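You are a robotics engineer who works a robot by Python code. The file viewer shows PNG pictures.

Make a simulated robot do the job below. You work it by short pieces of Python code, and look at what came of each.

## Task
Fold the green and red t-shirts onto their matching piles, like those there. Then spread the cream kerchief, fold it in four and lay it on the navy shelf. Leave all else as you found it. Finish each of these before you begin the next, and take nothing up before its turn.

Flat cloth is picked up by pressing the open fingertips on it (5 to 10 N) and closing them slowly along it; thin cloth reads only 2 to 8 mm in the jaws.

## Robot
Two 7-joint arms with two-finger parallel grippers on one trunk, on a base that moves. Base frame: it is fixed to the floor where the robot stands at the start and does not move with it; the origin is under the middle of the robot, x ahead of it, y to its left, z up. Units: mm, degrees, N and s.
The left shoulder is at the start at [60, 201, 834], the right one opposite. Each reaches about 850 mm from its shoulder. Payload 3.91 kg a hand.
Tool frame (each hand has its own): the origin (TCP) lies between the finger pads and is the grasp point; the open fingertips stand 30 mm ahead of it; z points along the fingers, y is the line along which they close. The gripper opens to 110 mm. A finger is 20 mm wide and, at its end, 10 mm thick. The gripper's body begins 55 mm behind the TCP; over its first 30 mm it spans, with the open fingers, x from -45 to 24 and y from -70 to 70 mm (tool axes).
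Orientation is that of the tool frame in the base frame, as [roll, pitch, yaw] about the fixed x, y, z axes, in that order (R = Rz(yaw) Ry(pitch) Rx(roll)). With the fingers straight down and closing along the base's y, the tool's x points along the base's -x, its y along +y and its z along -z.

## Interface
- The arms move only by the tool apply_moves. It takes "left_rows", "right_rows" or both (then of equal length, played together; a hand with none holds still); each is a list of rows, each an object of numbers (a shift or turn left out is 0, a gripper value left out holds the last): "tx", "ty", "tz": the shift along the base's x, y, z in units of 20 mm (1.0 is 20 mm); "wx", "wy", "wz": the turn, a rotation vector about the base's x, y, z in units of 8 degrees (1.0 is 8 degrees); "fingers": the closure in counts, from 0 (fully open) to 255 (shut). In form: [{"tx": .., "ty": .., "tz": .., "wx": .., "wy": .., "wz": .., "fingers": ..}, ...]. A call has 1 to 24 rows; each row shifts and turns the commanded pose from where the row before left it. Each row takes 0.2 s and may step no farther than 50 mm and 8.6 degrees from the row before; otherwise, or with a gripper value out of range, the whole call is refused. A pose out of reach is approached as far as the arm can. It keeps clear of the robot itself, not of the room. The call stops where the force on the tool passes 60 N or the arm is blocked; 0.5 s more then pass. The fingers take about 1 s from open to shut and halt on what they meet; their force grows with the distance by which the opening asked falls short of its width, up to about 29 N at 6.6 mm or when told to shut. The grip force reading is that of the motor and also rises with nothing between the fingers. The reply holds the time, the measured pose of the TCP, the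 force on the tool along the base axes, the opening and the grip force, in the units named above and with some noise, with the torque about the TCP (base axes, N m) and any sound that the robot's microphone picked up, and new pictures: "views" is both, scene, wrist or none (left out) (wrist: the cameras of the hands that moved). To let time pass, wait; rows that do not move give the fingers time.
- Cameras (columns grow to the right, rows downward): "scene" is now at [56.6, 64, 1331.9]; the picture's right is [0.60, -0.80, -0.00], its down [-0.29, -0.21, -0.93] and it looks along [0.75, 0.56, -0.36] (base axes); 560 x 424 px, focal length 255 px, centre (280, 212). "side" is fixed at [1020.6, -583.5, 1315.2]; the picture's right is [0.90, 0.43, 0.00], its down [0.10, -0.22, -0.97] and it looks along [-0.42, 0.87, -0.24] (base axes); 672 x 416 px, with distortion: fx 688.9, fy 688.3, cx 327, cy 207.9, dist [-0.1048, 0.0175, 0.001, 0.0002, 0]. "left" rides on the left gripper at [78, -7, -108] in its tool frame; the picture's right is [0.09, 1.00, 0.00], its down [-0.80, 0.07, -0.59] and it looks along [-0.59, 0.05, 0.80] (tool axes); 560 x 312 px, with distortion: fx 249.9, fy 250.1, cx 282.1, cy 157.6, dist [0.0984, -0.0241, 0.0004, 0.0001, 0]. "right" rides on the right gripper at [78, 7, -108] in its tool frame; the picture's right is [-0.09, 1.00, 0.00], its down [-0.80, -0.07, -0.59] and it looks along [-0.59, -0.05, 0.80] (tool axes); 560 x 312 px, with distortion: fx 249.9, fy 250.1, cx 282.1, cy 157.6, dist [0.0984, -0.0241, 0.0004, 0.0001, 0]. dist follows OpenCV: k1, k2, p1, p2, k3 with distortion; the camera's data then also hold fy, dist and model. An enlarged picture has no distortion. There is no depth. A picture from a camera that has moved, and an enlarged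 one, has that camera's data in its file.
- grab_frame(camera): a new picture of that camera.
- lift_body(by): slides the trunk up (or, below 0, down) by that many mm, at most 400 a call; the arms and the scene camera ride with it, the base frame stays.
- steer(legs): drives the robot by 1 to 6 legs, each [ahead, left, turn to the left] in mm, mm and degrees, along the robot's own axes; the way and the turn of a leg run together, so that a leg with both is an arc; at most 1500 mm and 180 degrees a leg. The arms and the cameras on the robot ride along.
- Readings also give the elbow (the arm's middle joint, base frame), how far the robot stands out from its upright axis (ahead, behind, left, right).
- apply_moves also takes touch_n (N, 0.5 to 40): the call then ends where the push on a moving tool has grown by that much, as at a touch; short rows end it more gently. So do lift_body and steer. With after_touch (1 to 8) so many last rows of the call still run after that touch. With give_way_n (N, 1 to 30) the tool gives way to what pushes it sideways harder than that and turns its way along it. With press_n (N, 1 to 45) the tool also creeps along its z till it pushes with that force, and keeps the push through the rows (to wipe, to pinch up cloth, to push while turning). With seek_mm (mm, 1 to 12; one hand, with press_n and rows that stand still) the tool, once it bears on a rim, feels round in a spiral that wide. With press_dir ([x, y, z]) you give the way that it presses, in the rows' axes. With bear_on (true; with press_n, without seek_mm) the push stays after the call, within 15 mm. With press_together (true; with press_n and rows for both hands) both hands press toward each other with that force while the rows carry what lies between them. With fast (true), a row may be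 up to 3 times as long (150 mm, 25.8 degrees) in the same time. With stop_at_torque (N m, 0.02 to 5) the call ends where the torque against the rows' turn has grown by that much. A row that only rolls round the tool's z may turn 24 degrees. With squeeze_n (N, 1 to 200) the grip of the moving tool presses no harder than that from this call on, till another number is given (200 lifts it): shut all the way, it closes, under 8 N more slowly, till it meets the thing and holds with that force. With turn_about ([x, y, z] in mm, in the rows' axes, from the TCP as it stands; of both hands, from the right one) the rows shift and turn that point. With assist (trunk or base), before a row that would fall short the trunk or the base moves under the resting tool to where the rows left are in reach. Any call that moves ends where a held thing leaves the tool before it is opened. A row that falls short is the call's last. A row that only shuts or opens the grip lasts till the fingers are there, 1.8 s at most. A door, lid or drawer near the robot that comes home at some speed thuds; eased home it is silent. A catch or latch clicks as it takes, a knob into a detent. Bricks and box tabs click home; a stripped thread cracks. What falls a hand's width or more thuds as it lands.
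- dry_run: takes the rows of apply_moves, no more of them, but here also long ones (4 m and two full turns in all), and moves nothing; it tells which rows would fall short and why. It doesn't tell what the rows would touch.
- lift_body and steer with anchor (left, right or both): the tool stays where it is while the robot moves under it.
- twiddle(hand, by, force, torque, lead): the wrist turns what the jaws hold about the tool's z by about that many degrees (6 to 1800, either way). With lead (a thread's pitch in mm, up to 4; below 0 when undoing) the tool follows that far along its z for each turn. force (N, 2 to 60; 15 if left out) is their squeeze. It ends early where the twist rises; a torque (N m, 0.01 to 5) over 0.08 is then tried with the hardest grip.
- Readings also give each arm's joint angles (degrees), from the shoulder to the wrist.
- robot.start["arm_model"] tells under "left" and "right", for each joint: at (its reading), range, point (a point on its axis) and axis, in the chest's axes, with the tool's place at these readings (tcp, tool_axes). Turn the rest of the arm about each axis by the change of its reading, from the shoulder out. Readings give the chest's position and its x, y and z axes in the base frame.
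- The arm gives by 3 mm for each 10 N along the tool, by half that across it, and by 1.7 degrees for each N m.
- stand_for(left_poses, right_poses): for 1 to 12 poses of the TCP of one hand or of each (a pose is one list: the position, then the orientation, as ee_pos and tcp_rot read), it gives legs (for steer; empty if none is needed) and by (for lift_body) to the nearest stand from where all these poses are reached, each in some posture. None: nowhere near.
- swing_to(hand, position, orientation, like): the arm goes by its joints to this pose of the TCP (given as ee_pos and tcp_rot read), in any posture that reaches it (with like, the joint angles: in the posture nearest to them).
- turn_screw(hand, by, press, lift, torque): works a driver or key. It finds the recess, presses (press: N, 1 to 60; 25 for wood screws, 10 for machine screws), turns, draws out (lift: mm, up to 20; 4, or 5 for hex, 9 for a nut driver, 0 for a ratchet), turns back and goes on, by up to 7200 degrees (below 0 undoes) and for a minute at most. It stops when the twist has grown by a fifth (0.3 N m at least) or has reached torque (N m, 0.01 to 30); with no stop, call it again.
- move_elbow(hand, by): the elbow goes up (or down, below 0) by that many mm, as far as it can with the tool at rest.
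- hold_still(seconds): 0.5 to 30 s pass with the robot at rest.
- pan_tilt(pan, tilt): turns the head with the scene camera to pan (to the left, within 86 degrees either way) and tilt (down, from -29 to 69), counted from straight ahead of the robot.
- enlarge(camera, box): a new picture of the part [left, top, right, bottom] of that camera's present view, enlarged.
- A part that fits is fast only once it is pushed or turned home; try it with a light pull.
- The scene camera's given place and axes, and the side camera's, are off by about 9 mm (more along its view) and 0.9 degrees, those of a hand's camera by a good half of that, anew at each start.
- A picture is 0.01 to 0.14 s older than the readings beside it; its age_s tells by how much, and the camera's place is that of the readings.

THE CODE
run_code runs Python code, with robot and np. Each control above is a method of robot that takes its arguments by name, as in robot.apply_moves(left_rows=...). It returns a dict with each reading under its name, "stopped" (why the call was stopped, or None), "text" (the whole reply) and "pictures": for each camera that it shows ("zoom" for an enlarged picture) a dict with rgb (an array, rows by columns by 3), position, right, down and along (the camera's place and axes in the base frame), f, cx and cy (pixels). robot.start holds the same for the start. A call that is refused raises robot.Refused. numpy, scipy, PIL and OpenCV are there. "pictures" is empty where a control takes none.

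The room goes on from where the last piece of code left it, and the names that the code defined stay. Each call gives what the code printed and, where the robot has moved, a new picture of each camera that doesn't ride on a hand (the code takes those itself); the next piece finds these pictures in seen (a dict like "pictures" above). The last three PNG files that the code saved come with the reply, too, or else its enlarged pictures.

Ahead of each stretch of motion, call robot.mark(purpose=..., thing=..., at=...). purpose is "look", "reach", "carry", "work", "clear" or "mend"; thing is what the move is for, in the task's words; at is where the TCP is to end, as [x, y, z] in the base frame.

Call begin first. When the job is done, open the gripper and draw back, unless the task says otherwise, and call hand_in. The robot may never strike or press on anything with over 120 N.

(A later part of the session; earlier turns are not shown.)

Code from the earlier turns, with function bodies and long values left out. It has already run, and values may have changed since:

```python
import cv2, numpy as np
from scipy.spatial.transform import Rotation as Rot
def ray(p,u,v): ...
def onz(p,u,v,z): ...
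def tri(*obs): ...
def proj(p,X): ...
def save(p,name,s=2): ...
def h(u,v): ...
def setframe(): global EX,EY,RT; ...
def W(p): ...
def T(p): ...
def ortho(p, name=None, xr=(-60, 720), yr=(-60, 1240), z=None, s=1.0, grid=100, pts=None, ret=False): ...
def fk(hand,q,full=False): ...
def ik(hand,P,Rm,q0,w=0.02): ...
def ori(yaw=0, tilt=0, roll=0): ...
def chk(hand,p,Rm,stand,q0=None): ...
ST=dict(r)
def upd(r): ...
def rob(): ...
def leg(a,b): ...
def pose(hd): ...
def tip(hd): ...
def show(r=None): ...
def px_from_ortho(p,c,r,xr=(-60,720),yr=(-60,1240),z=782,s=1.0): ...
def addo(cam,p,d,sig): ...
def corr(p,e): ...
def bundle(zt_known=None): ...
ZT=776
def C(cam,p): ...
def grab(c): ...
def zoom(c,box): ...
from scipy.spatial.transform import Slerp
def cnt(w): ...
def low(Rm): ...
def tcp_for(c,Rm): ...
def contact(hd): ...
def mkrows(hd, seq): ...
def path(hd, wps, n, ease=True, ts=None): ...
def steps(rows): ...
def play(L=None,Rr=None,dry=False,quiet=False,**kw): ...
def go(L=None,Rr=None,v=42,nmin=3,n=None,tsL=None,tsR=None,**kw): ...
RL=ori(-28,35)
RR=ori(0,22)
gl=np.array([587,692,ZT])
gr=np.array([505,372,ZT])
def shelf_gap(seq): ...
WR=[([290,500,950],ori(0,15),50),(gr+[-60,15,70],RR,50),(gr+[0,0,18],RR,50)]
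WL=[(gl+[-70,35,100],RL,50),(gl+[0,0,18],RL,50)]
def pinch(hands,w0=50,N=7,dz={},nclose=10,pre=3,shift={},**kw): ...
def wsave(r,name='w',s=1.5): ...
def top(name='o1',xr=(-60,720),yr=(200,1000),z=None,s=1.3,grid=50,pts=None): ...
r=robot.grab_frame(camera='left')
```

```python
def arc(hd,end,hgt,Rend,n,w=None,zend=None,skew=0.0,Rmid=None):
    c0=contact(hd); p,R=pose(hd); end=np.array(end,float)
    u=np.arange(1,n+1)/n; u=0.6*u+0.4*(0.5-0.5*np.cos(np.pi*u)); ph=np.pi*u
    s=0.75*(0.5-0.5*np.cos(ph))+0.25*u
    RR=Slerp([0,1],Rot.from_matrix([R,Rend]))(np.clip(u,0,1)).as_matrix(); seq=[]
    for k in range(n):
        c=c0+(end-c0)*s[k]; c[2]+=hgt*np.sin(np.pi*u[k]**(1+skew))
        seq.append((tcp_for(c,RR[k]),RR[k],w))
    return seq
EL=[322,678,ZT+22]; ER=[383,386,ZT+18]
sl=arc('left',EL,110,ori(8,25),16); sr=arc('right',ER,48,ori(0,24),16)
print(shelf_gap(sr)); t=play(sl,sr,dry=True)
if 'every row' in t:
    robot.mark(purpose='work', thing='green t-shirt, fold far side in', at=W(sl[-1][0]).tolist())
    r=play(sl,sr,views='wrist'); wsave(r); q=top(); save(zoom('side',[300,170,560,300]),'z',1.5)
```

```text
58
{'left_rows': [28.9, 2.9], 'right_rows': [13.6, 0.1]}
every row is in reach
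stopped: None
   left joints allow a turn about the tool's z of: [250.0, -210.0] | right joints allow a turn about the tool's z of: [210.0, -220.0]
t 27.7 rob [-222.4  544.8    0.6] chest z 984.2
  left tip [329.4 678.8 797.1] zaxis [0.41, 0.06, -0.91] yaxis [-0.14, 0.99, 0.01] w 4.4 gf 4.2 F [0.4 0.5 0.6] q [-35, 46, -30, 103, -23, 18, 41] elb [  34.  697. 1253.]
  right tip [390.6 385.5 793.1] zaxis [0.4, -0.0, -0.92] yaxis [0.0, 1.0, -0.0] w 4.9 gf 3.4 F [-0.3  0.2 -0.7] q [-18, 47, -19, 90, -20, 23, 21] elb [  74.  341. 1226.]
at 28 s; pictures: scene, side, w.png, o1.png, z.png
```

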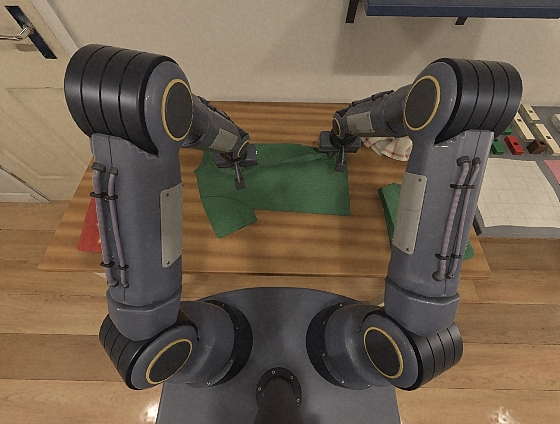

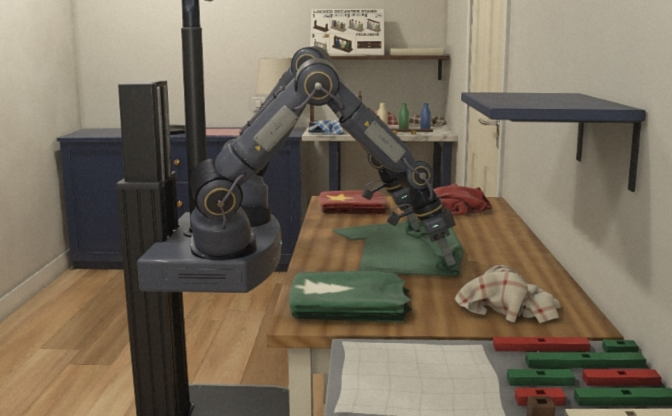

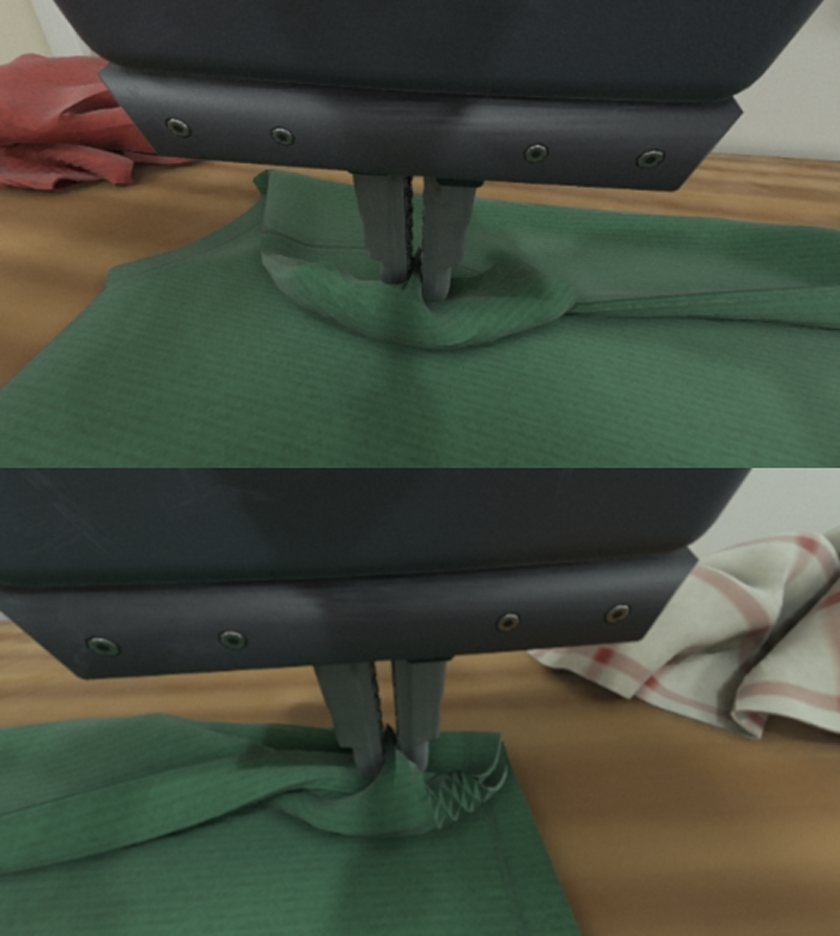

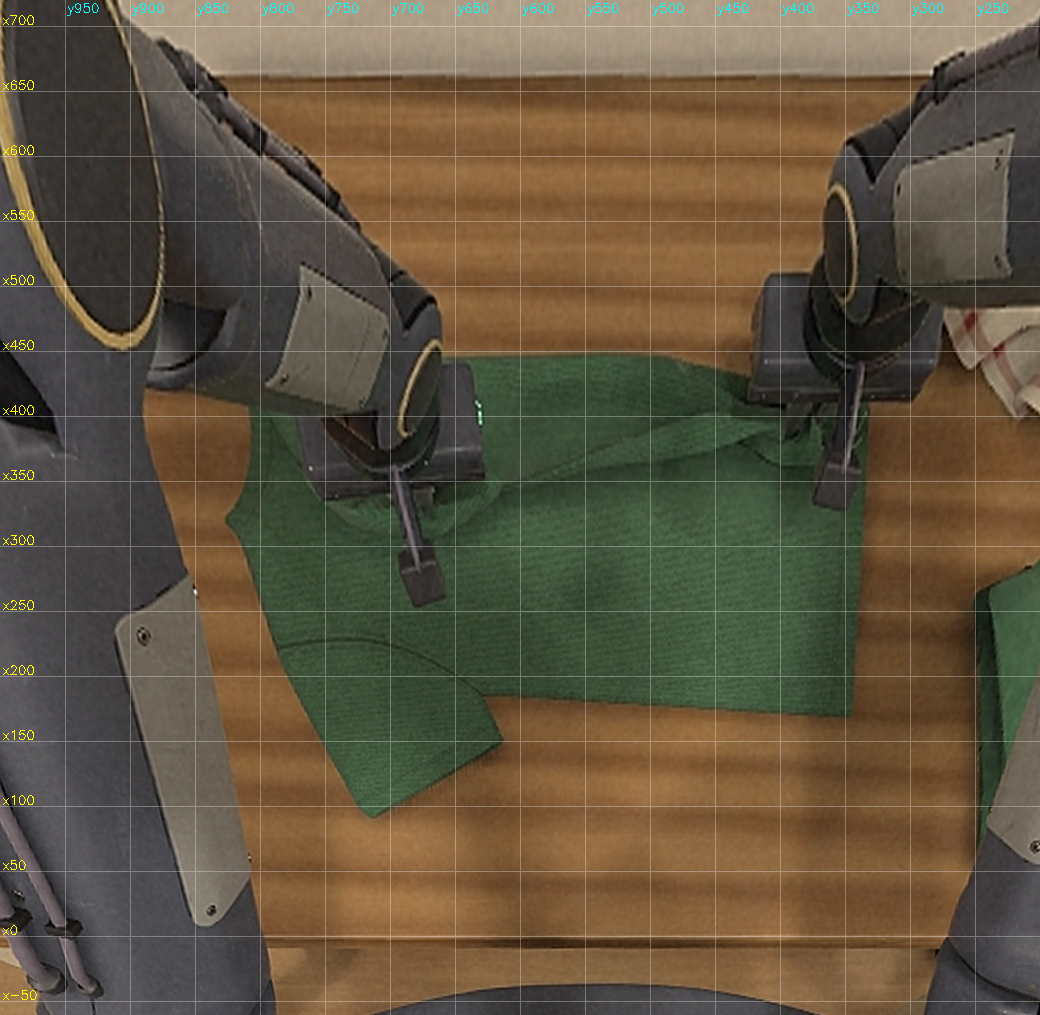

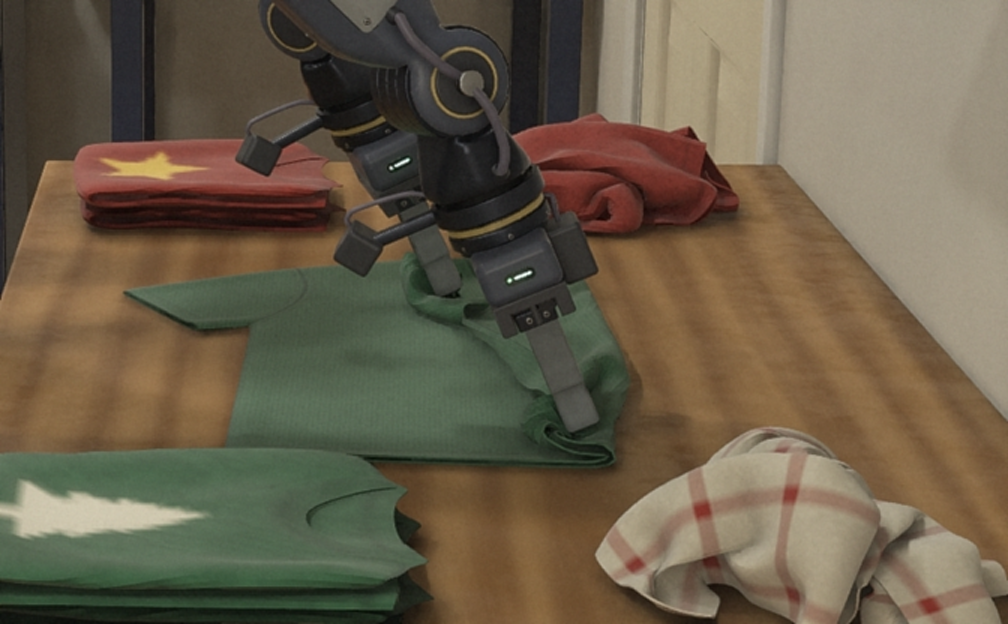

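```python
robot.mark(purpose='work', thing='green t-shirt, set the far fold on its line', at=W([366,684,ZT+60]).tolist())
WL=[([362,681,ZT+78],ori(8,28),None),([402,684,ZT+98],ori(8,32),None),([366,684,ZT+36],ori(10,32),None)]
WR=[([410,386,ZT+40],ori(0,29),None),([440,386,ZT+48],ori(0,34),None),([430,386,ZT+36],ori(0,35),None)]
r=go(WL,WR,n=12,tsL=[.3,.55,1],tsR=[.3,.55,1],views='wrist'); wsave(r); q=top(); save(zoom('side',[340,190,520,290]),'z',1.5)
```

```text
stopped: None
   left joints allow a turn about the tool's z of: [250.0, -200.0] | right joints allow a turn about the tool's z of: [220.0, -230.0]
t 30.5 rob [-222.4  544.8    0.6] chest z 984.2
  left tip [373.2 686.  816.4] zaxis [0.52, 0.09, -0.85] yaxis [-0.17, 0.98, -0.0] w 4.4 gf 4.0 F [0.8 0.9 0.3] q [-37, 49, -35, 99, -24, 13, 44] elb [  38.  680. 1247.]
  right tip [436.8 385.9 816.6] zaxis [0.58, 0.0, -0.82] yaxis [0.0, 1.0, 0.0] w 4.9 gf 3.2 F [-0.8  0.1 -2.5] q [-22, 49, -25, 89, -22, 12, 25] elb [  75.  359. 1226.]
at 31 s; pictures: scene, side, w.png, o1.png, z.png
```

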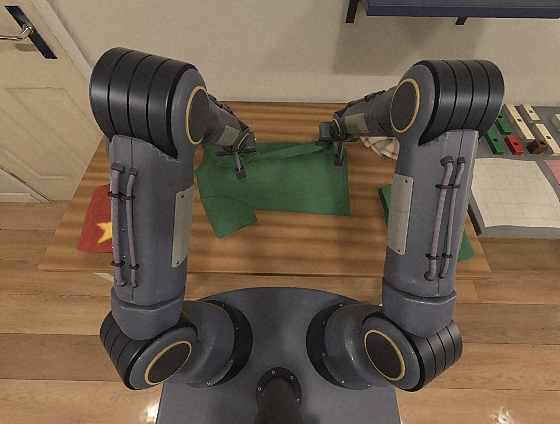

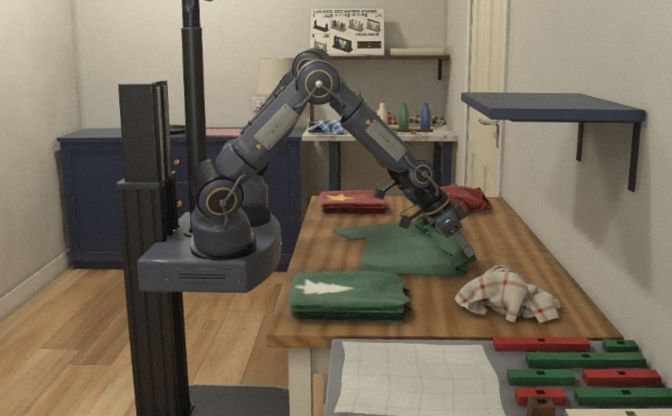

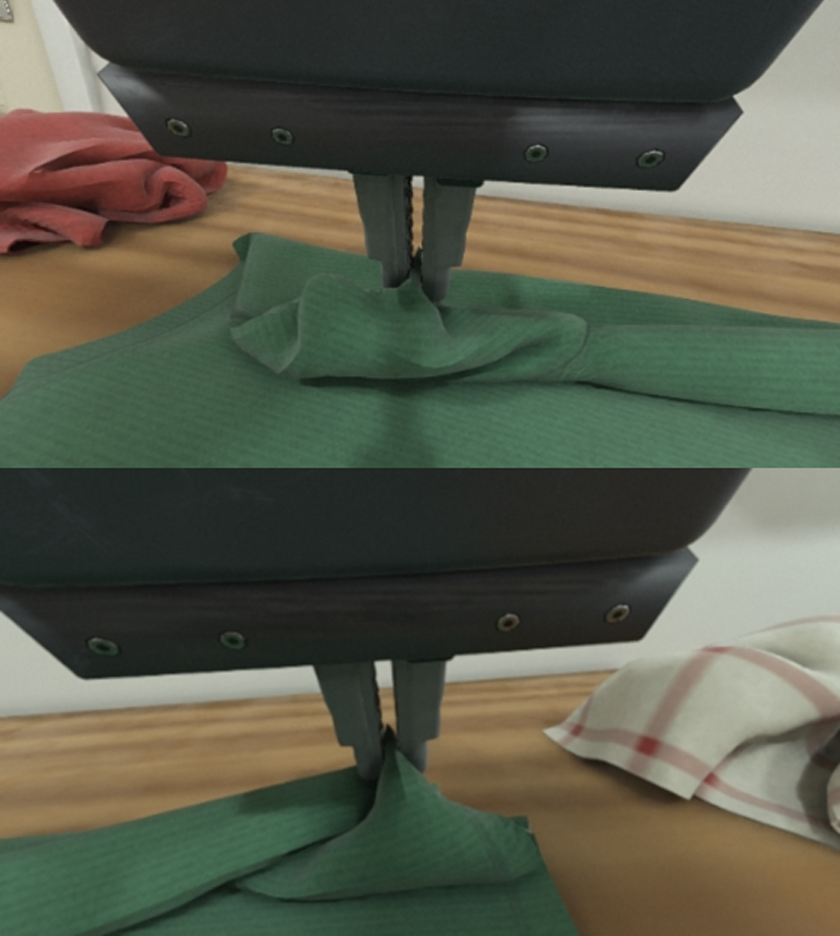

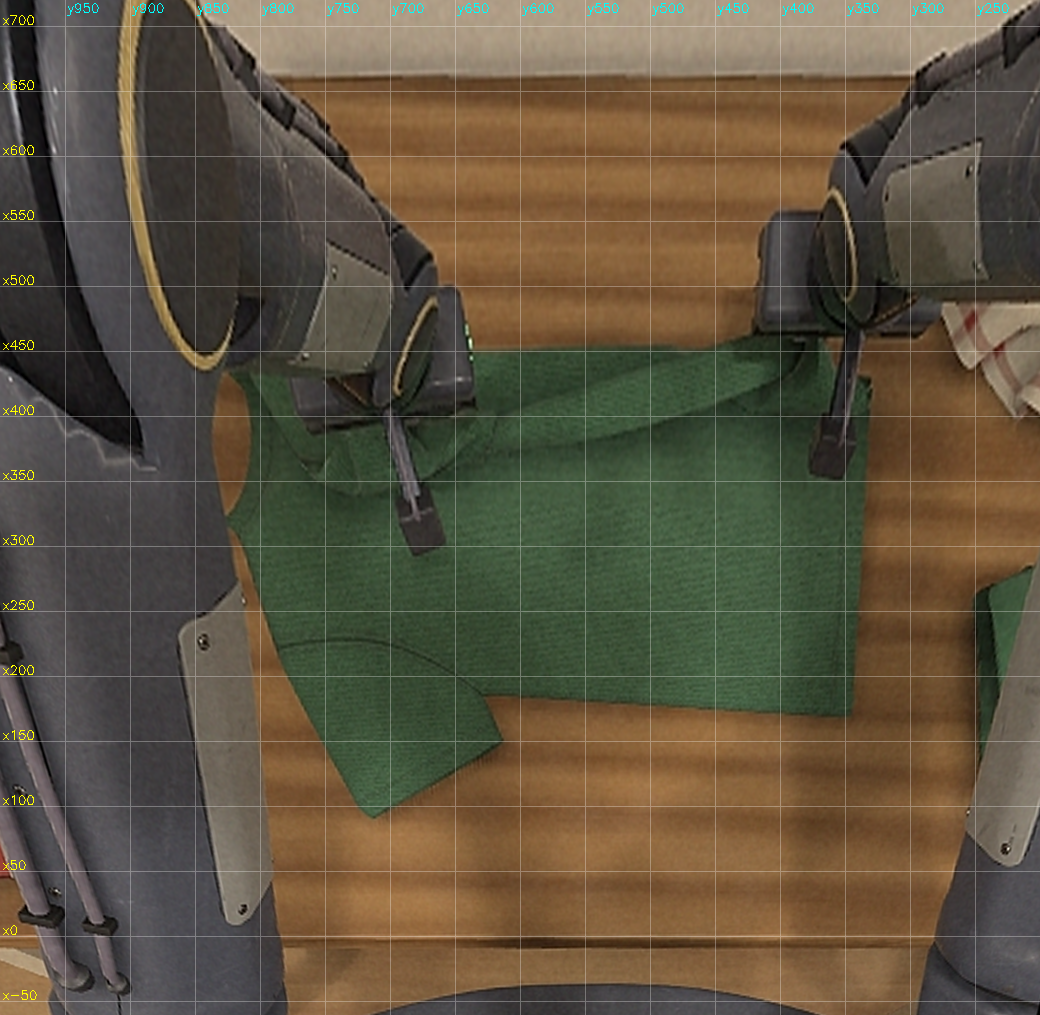

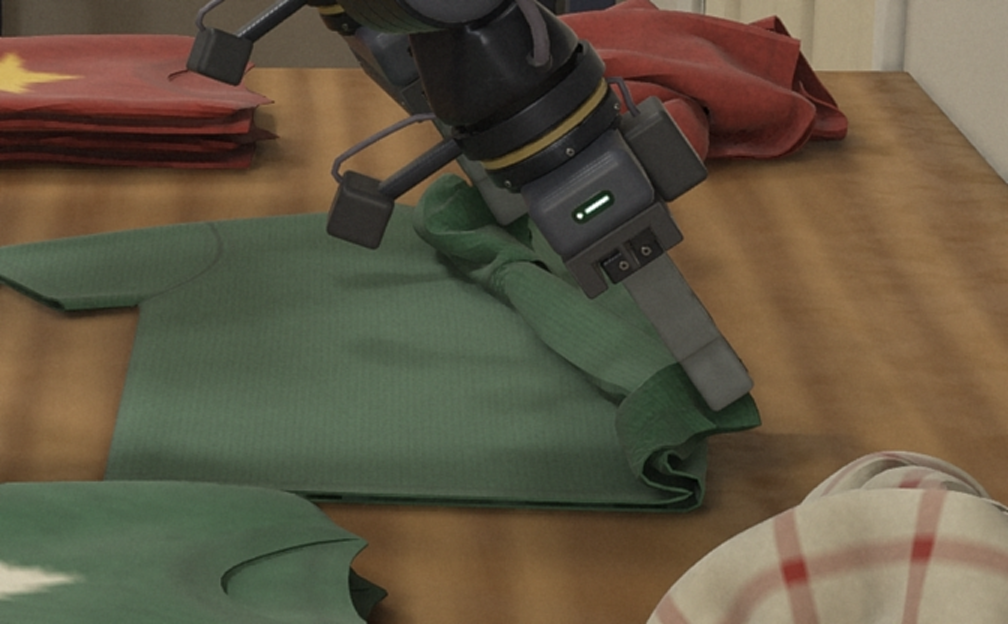

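```python
RL=ori(-28,42); RR=ori(0,22)
WL=[([430,682,ZT+100],ori(0,34),None),([545,676,ZT+80],ori(-20,40),None),([606,672,ZT+9],RL,None)]
WR=[([455,386,ZT+48],ori(0,30),None),([497,385,ZT+32],ori(0,24),None),([516,384,ZT+9],RR,None)]
ts=[.3,.68,1]
sl=path('left',WL,14,ts=ts); sr=path('right',WR,14,ts=ts)
for k in range(1,5):
    sl.append((tcp_for([606+1*k,672+2.5*k,ZT+8],RL),RL,4+12*k)); sr.append((tcp_for([516-.5*k,384-2.5*k,ZT+8],RR),RR,4+12*k))
for k in range(2): sl.append(sl[-1]); sr.append(sr[-1])
for k in range(1,4):
    sl.append((tcp_for([610-8*k,682,ZT+8+22*k],RL),RL,None)); sr.append((tcp_for([514-8*k,374,ZT+8+18*k],RR),RR,None))
print(shelf_gap(sr)); t=play(sl,sr,dry=True)
if 'every row' in t:
    robot.mark(purpose='mend', thing='green t-shirt, lay the curled flap back', at=W(sl[-1][0]).tolist())
    r=play(sl,sr,views='wrist'); wsave(r); q=top(); save(zoom('side',[340,190,540,290]),'z',1.5)
```

```text
50
{'left_rows': [29.2, 4.9], 'right_rows': [19.7, 1.4]}
every row is in reach
stopped: None
   left joints allow a turn about the tool's z of: [150.0, -220.0] | right joints allow a turn about the tool's z of: [190.0, -200.0]
t 36.4 rob [-222.4  544.8    0.6] chest z 984.2
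  left tip [592.  678.3 856.8] zaxis [0.59, -0.31, -0.74] yaxis [0.47, 0.88, -0.0] w 52.3 gf 0.1 F [0.5 0.6 0.3] q [3, 68, 16, 37, -18, 40, -27] elb [ 149.  807. 1094.]
  right tip [498.7 374.4 841.5] zaxis [0.37, 0.0, -0.93] yaxis [-0.0, 1.0, 0.0] w 52.3 gf 0.1 F [-0.5 -0.1 -1.4] q [-10, 58, -11, 55, -16, 48, 11] elb [ 120.  329. 1171.]
at 36 s; pictures: scene, side, w.png, o1.png, z.png
```

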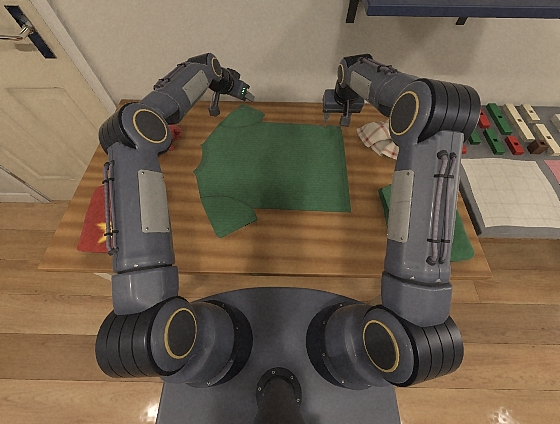

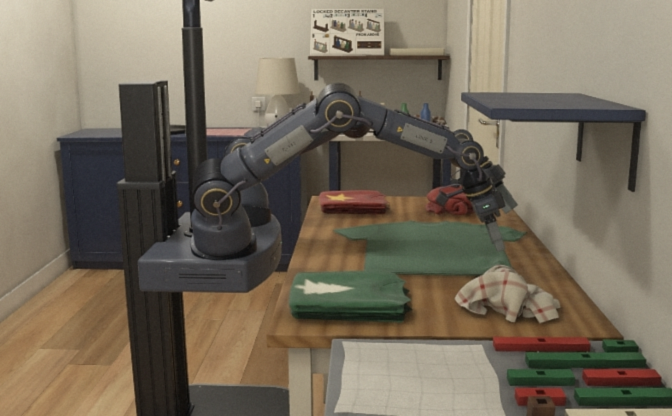

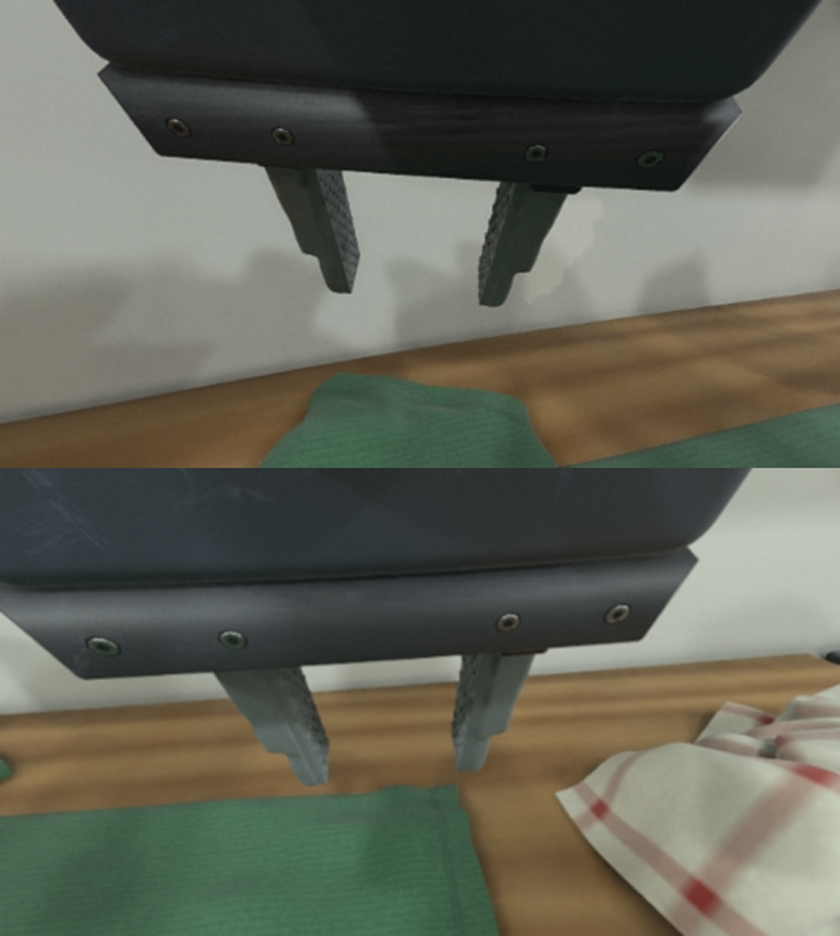

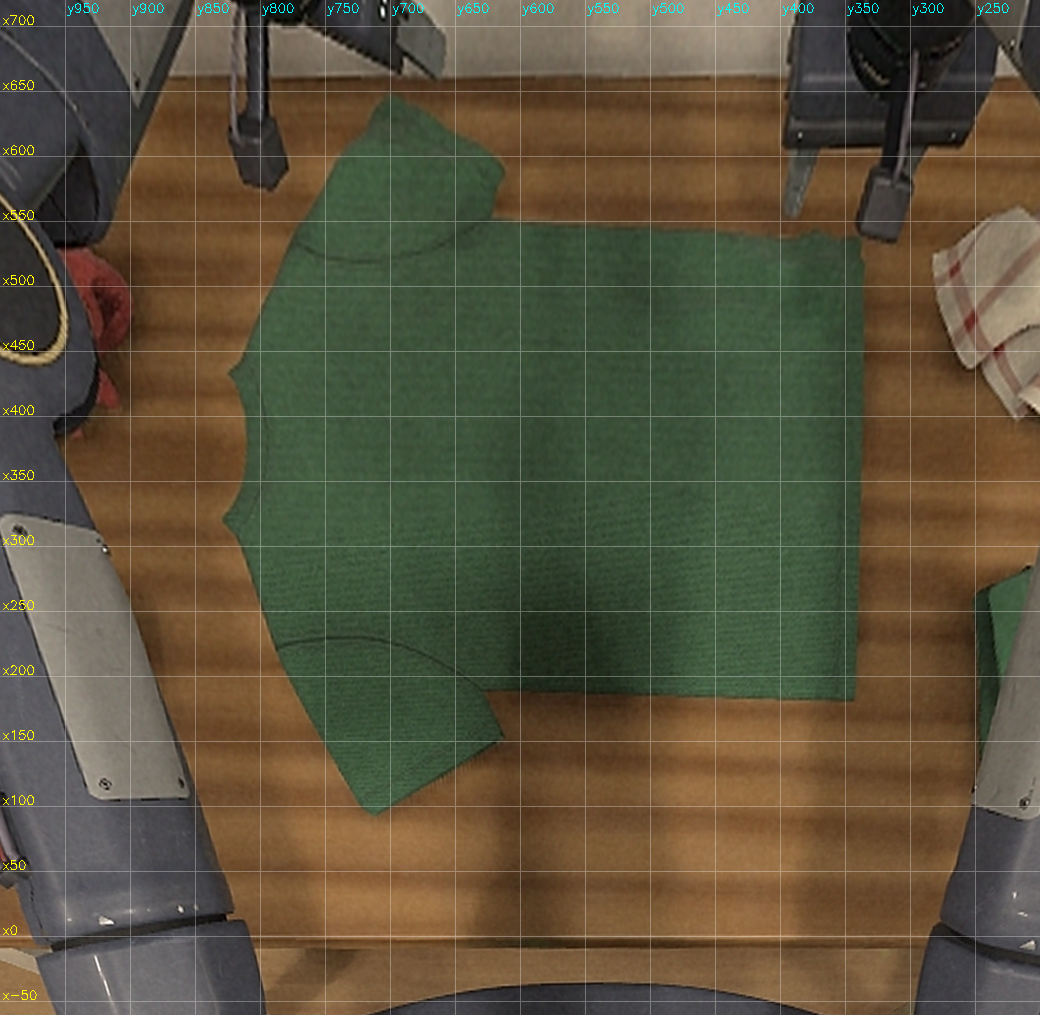

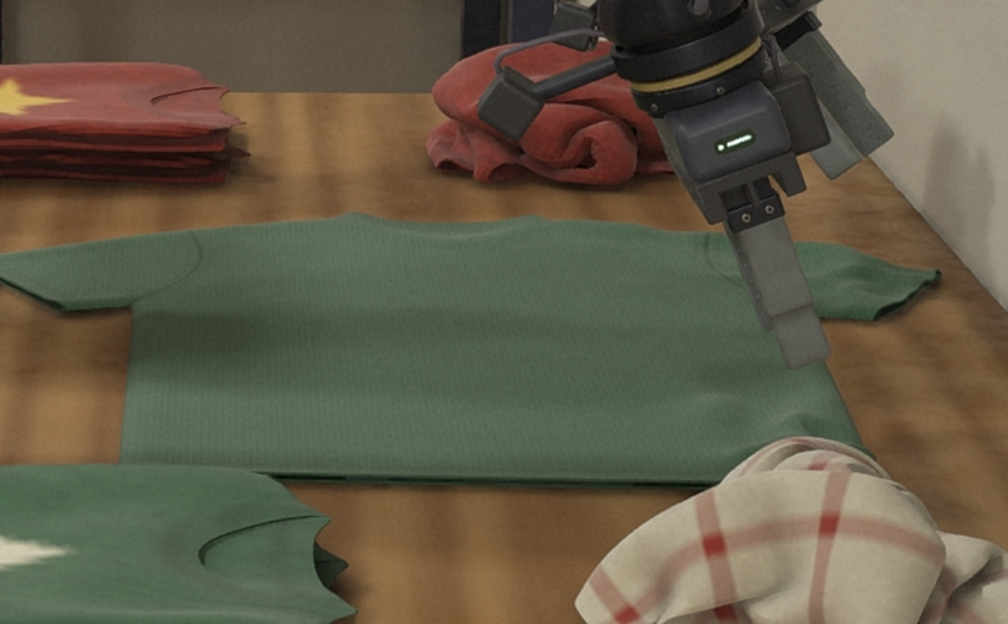

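```python
RL=ori(-58.3,0); RR=ori(90,0)
gl=np.array([131,694,ZT]); gr=np.array([204.5,361,ZT])
WL=[([330,690,ZT+95],ori(-42,12),34),(gl+[15,0,60],RL,34),(gl+[0,0,16],RL,34)]
WR=[([360,368,ZT+85],ori(35,5),34),(gr+[15,0,60],ori(85,0),34),(gr+[0,0,16],RR,34)]
print(shelf_gap(path('right',WR,20)))
t=go(WL,WR,dry=True)
if 'every row' in t:
    robot.mark(purpose='reach', thing='green t-shirt, near cuff and hem corner', at=W(tcp_for(gl,RL)).tolist())
    r=go(WL,WR,views='wrist'); wsave(r)
    PL,PR=C('left',r['pictures']['left']),C('right',r['pictures']['right'])
    def fpts(hd,w=None):
        p,R=pose(hd); w=ST[hd+'_width'] if w is None else w
        return [p+R@np.array([a,s*b,30]) for a in(-10,10) for s in(-1,1) for b in (w/2,w/2+10)]
    ortho(PL,'o1',xr=(50,230),yr=(600,780),z=ZT+4,s=4,grid=20,pts=fpts('left')); ortho(PR,'o2',xr=(120,300),yr=(270,450),z=ZT+4,s=4,grid=20,pts=fpts('right'))
```

```text
24
{'left_rows': [39.7, 4.8], 'right_rows': [24.5, 7.1]}
every row is in reach
stopped: None
   left joints allow a turn about the tool's z of: [180.0, -280.0] | right joints allow a turn about the tool's z of: [310.0, -130.0]
t 40.9 rob [-222.4  544.8    0.6] chest z 984.5
  left tip [132.6 693.8 791.7] zaxis [0.01, 0.0, -1.0] yaxis [0.85, 0.52, 0.01] w 34.3 gf 0.0 F [-0.3  0.1 -0.1] q [-7, 28, 7, 125, -39, 38, -13] elb [  -8.  831. 1272.]
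  right tip [204.  360.8 792.3] zaxis [0.0, 0.01, -1.0] yaxis [-1.0, 0.0, 0.0] w 34.3 gf 0.1 F [ 0.4  0.1 -0.3] q [0, 32, 5, 112, -34, 43, -59] elb [  18.  247. 1254.]
at 41 s; pictures: scene, side, w.png, o1.png, o2.png
```

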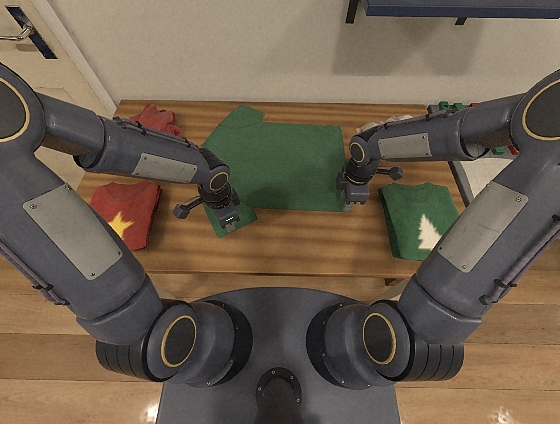

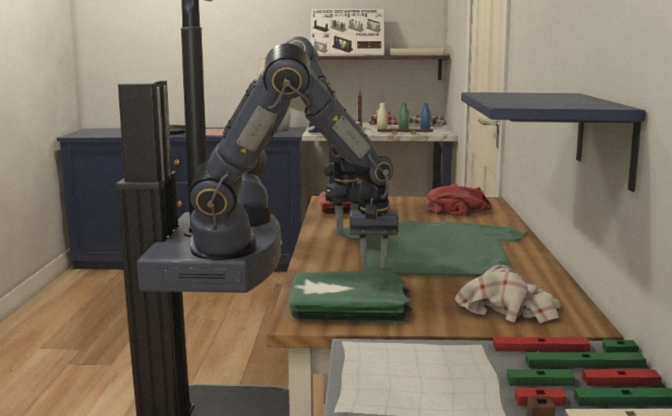

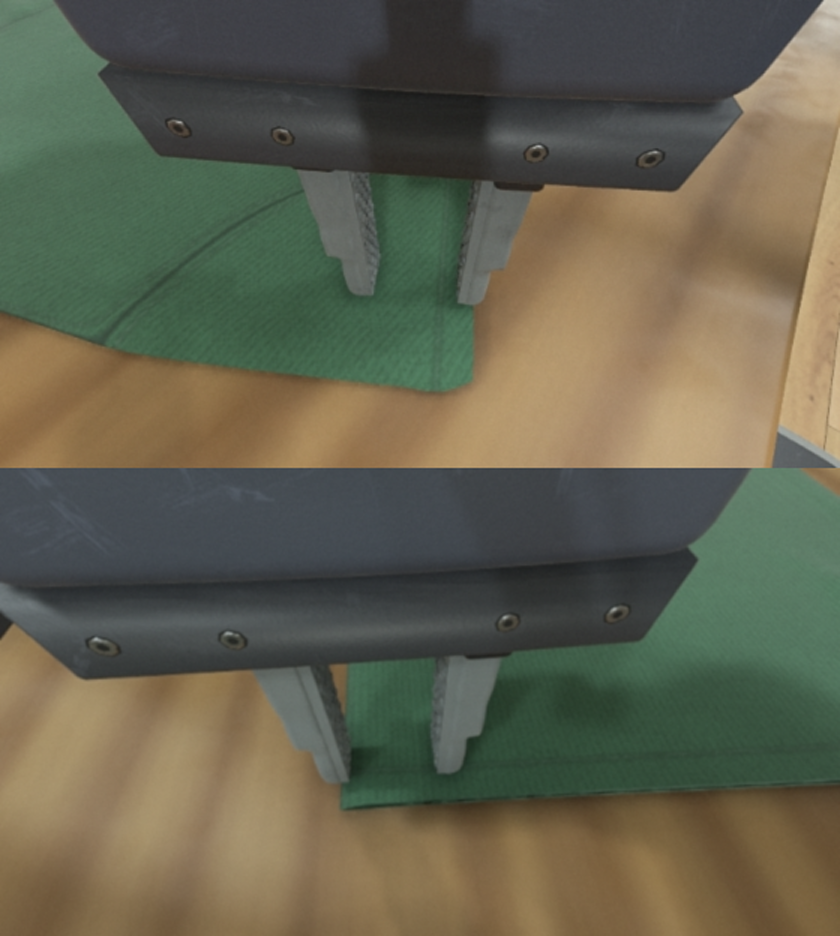

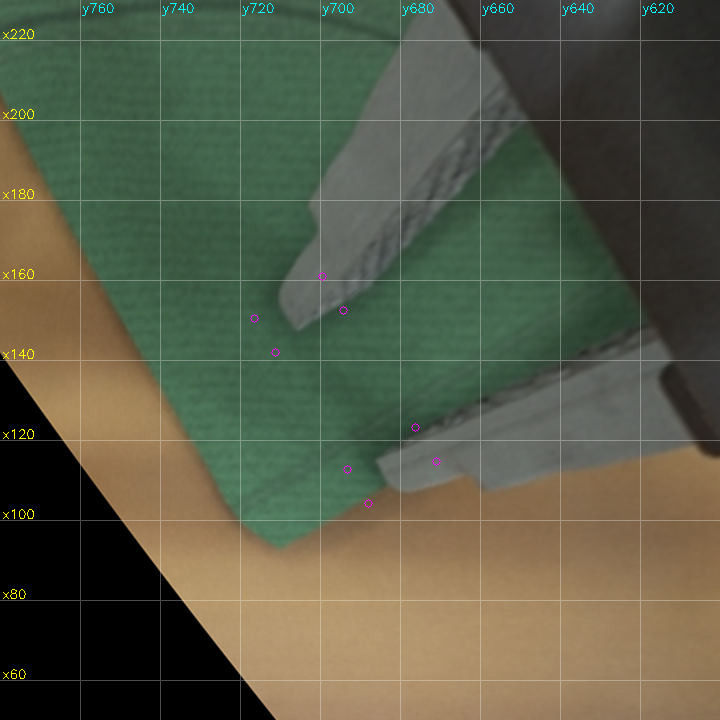

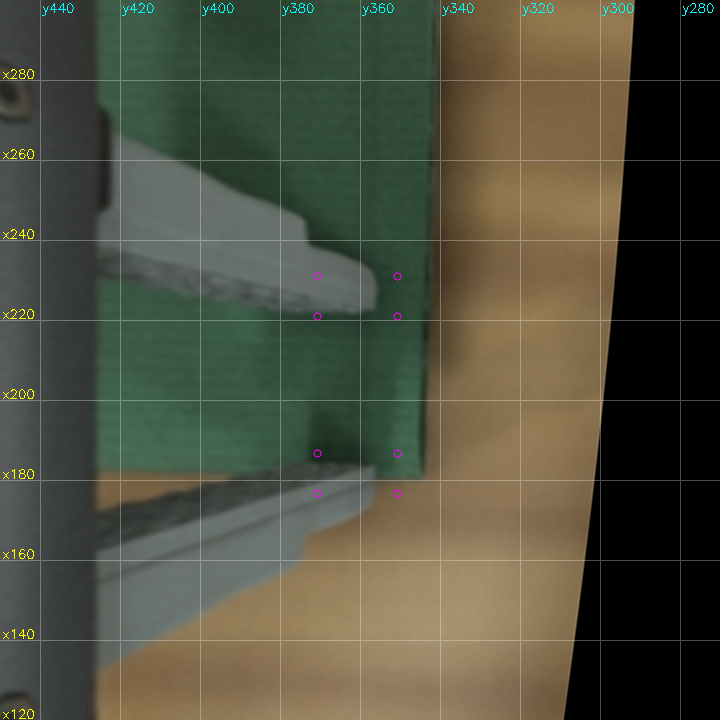

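```python
r=pinch(['left','right'],w0=34,dz=dict(left=9,right=9),shift=dict(left=(-1,0),right=(0.5,0)),nclose=7); wsave(r)
save(zoom('side',[320,215,440,290]),'z',1.5)
```

```text
stopped: None
   left joints allow a turn about the tool's z of: [180.0, -280.0] | right joints allow a turn about the tool's z of: [310.0, -130.0]
t 50.4 rob [-222.4  544.8    0.6] chest z 984.6
  left tip [131.  693.8 782.4] zaxis [0.0, -0.01, -1.0] yaxis [0.85, 0.52, -0.0] w 3.4 gf 29.4 F [-0.6  0.6  9.4] q [-7, 30, 6, 125, -40, 36, -12] elb [  -0.  830. 1268.]
  right tip [205.8 361.  782.2] zaxis [0.01, 0.0, -1.0] yaxis [-1.0, 0.0, -0.01] w 5.5 gf 7.1 F [ 1.1 -0.6  6.7] q [0, 34, 4, 112, -35, 42, -58] elb [  26.  249. 1250.]
left contact [130.8 694.1 782.4]
right contact [205.8 360.9 782.2]
at 50 s; pictures: scene, side, w.png, z.png
```

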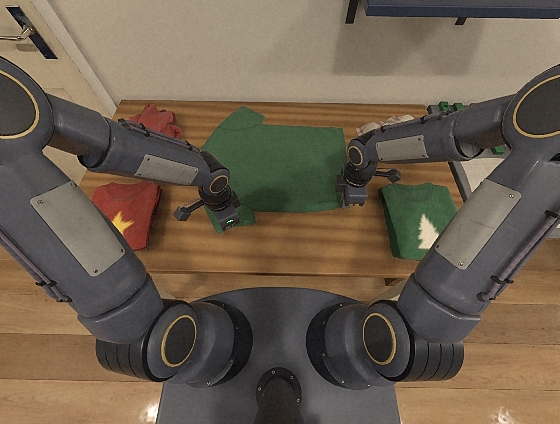

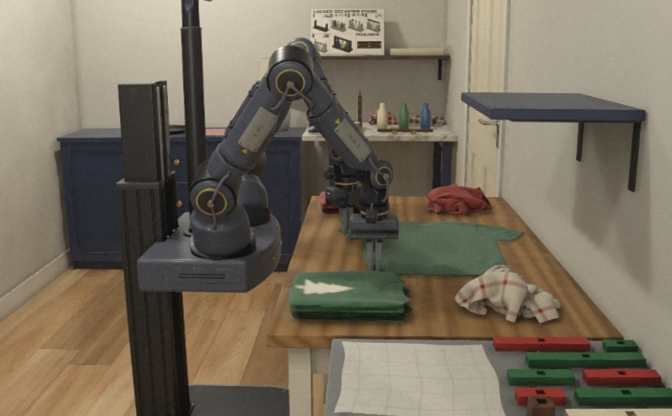

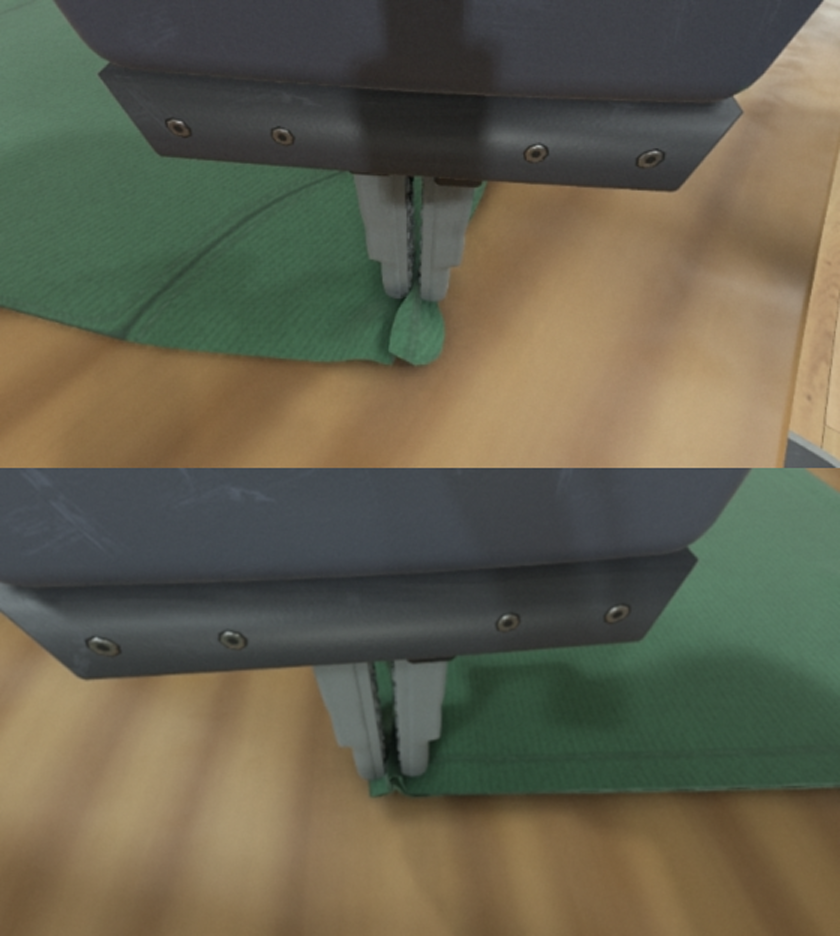

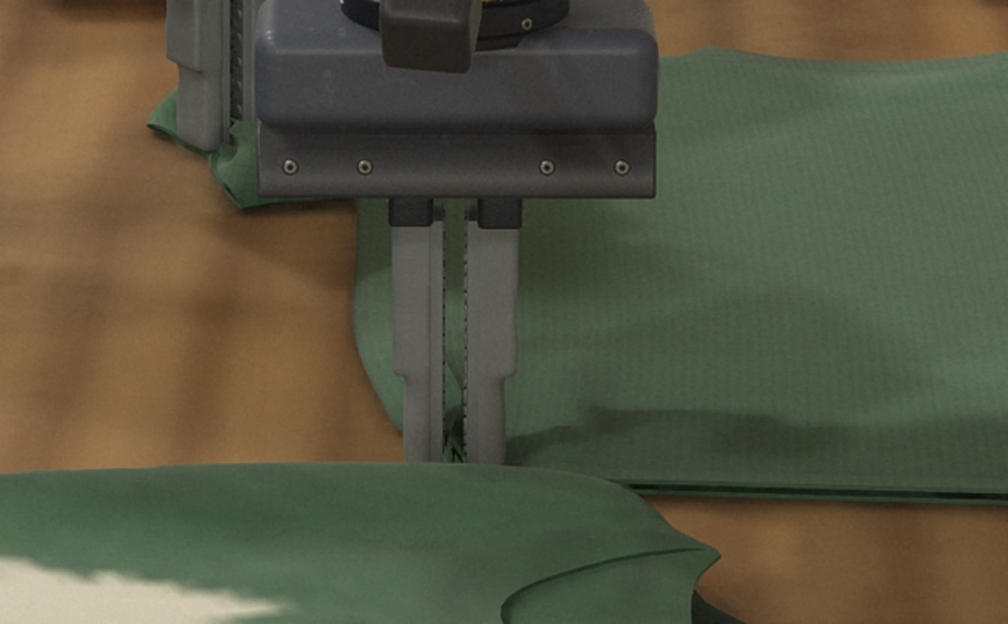

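```python
def ori2(yaw=0,px=0,py=0):
    return Rot.from_euler('y',-px,degrees=True).as_matrix()@Rot.from_euler('x',py,degrees=True).as_matrix()@ori(yaw)
WL=[([112,693,ZT+20],ori2(-58,-2),None),([24,691,ZT+22],ori2(-58,-10),None)]
WR=[([190,361,ZT+18],ori2(90,-1),None),([109,362,ZT+20],ori2(90,-5),None)]
t=go(WL,WR,n=9,tsL=[.22,1],tsR=[.22,1],dry=True)
if 'every row' in t:
    robot.mark(purpose='work', thing='green t-shirt, draw it nearer', at=W([24,691,ZT+52]).tolist())
    r=go(WL,WR,n=9,tsL=[.22,1],tsR=[.22,1],views='wrist'); wsave(r); q=top()
```

```text
{'left_rows': [14.9, 1.4], 'right_rows': [13.7, 0.7]}
every row is in reach
stopped: None
   left joints allow a turn about the tool's z of: [200.0, -280.0] | right joints allow a turn about the tool's z of: [320.0, -150.0]
t 52.7 rob [-222.4  544.8    0.6] chest z 984.5
  left tip [ 21.  696.2 796.2] zaxis [-0.17, 0.0, -0.98] yaxis [0.83, 0.53, -0.14] w 3.4 gf 29.3 F [ 0.2 -0.4  0.1] q [-7, 22, 10, 138, -31, 41, -12] elb [ -42.  840. 1285.]
  right tip [108.  361.9 793.9] zaxis [-0.09, 0.0, -1.0] yaxis [-1.0, 0.0, 0.09] w 4.9 gf 6.1 F [ 0.4 -0.1  0.5] q [-1, 24, 6, 126, -33, 42, -55] elb [ -21.  241. 1275.]
at 53 s; pictures: scene, side, w.png, o1.png
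```

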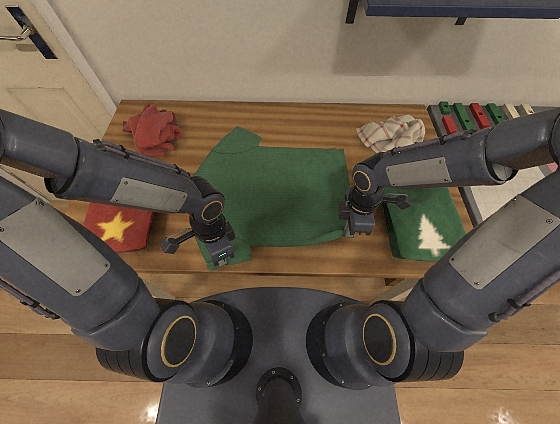

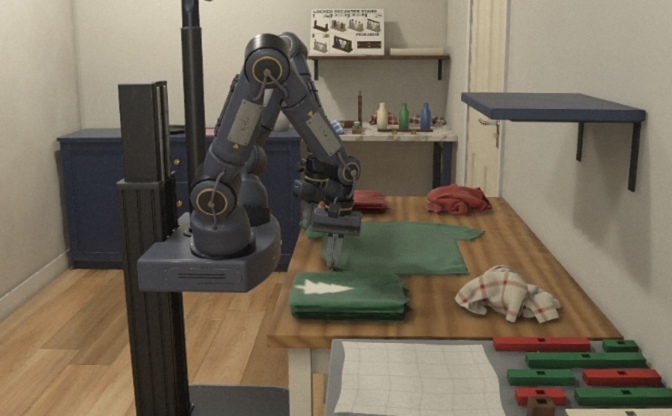

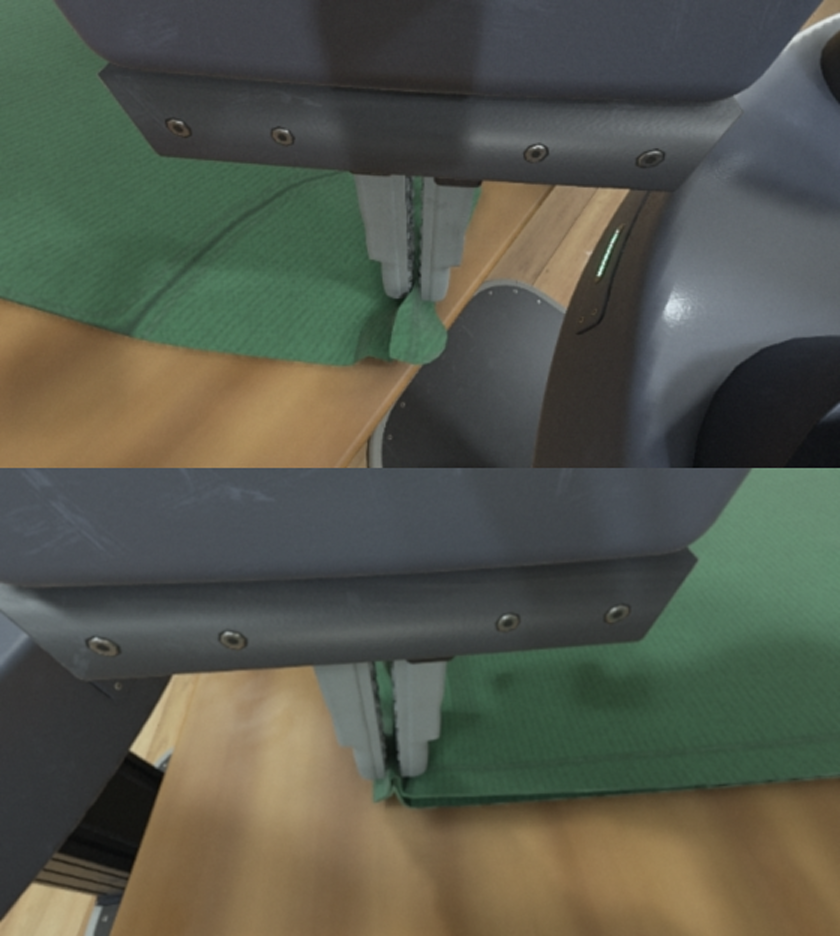

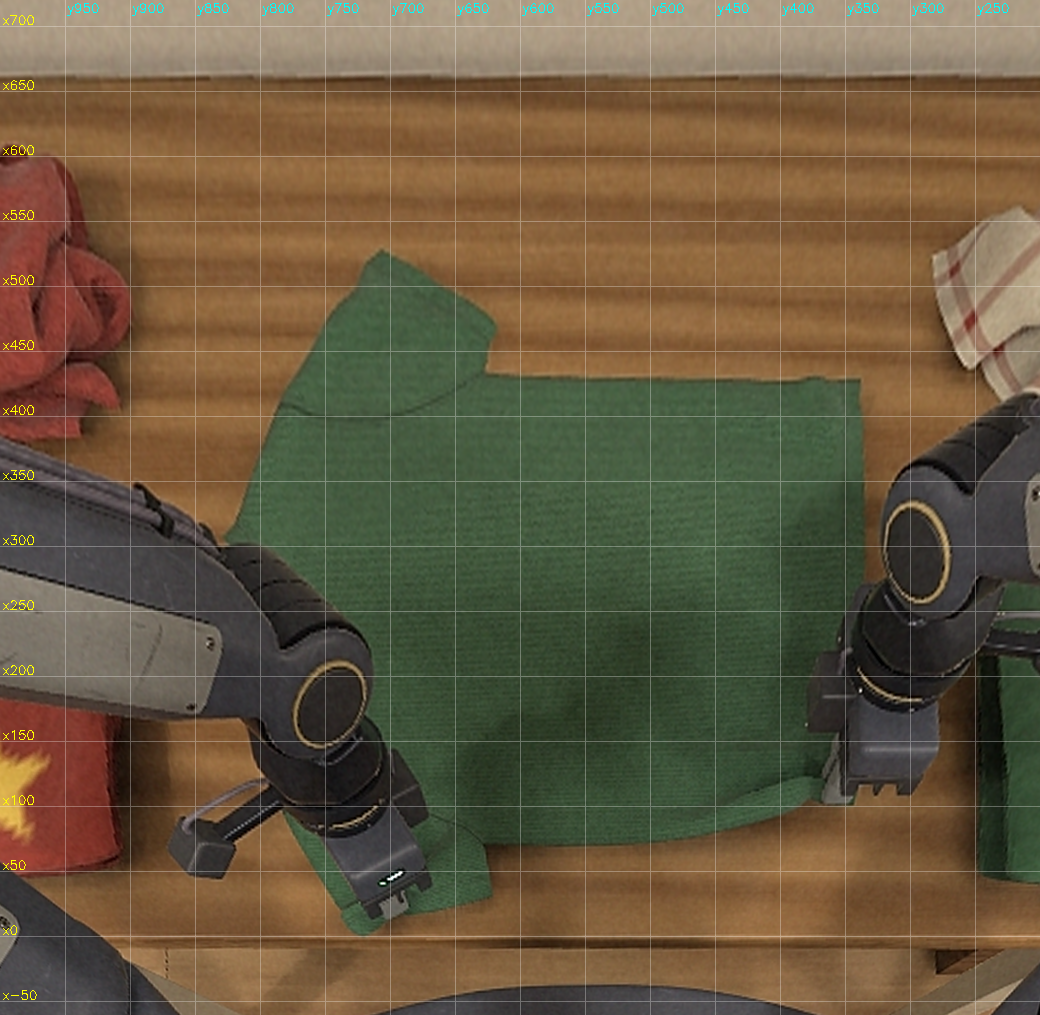

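```python
def low(Rm):
    s=-np.clip(Rm[2,0]/0.15,-1,1)
    return 30*Rm[:,2]+s*LOWK*Rm[:,0]
LOWK=0   # from here on, points are fingertip middles
sl=arc('left',[287,694,ZT+24],98,ori2(-120,-32),16); sr=arc('right',[190,362,ZT+22],24,ori2(90,-35),16)
t=play(sl,sr,dry=True)
if 'every row' in t:
    robot.mark(purpose='work', thing='green t-shirt, fold near side in', at=W(sl[-1][0]).tolist())
    r=play(sl,sr,views='wrist'); wsave(r); q=top(xr=(-60,600)); save(zoom('side',[300,200,480,300]),'z',1.5)
```

```text
{'left_rows': [29.9, 5.0], 'right_rows': [10.0, 2.3]}
every row is in reach
stopped: None
   left joints allow a turn about the tool's z of: [80.0, -300.0] | right joints allow a turn about the tool's z of: [310.0, -130.0]
t 57.0 rob [-222.4  544.8    0.6] chest z 984.5
  left tip [286.3 693.9 800. ] zaxis [-0.53, 0.0, -0.85] yaxis [0.73, -0.5, -0.46] w 3.4 gf 28.9 F [-0.9 -0.5  0.4] q [2, 65, 19, 55, -28, 99, -98] elb [ 142.  809. 1113.]
  right tip [189.6 362.2 797.7] zaxis [-0.57, 0.0, -0.82] yaxis [-0.82, 0.0, 0.57] w 4.7 gf 5.0 F [ 2.4 -0.3  3.9] q [3, 50, 7, 84, -20, 84, -71] elb [  98.  259. 1184.]
at 57 s; pictures: scene, side, w.png, o1.png, z.png
```

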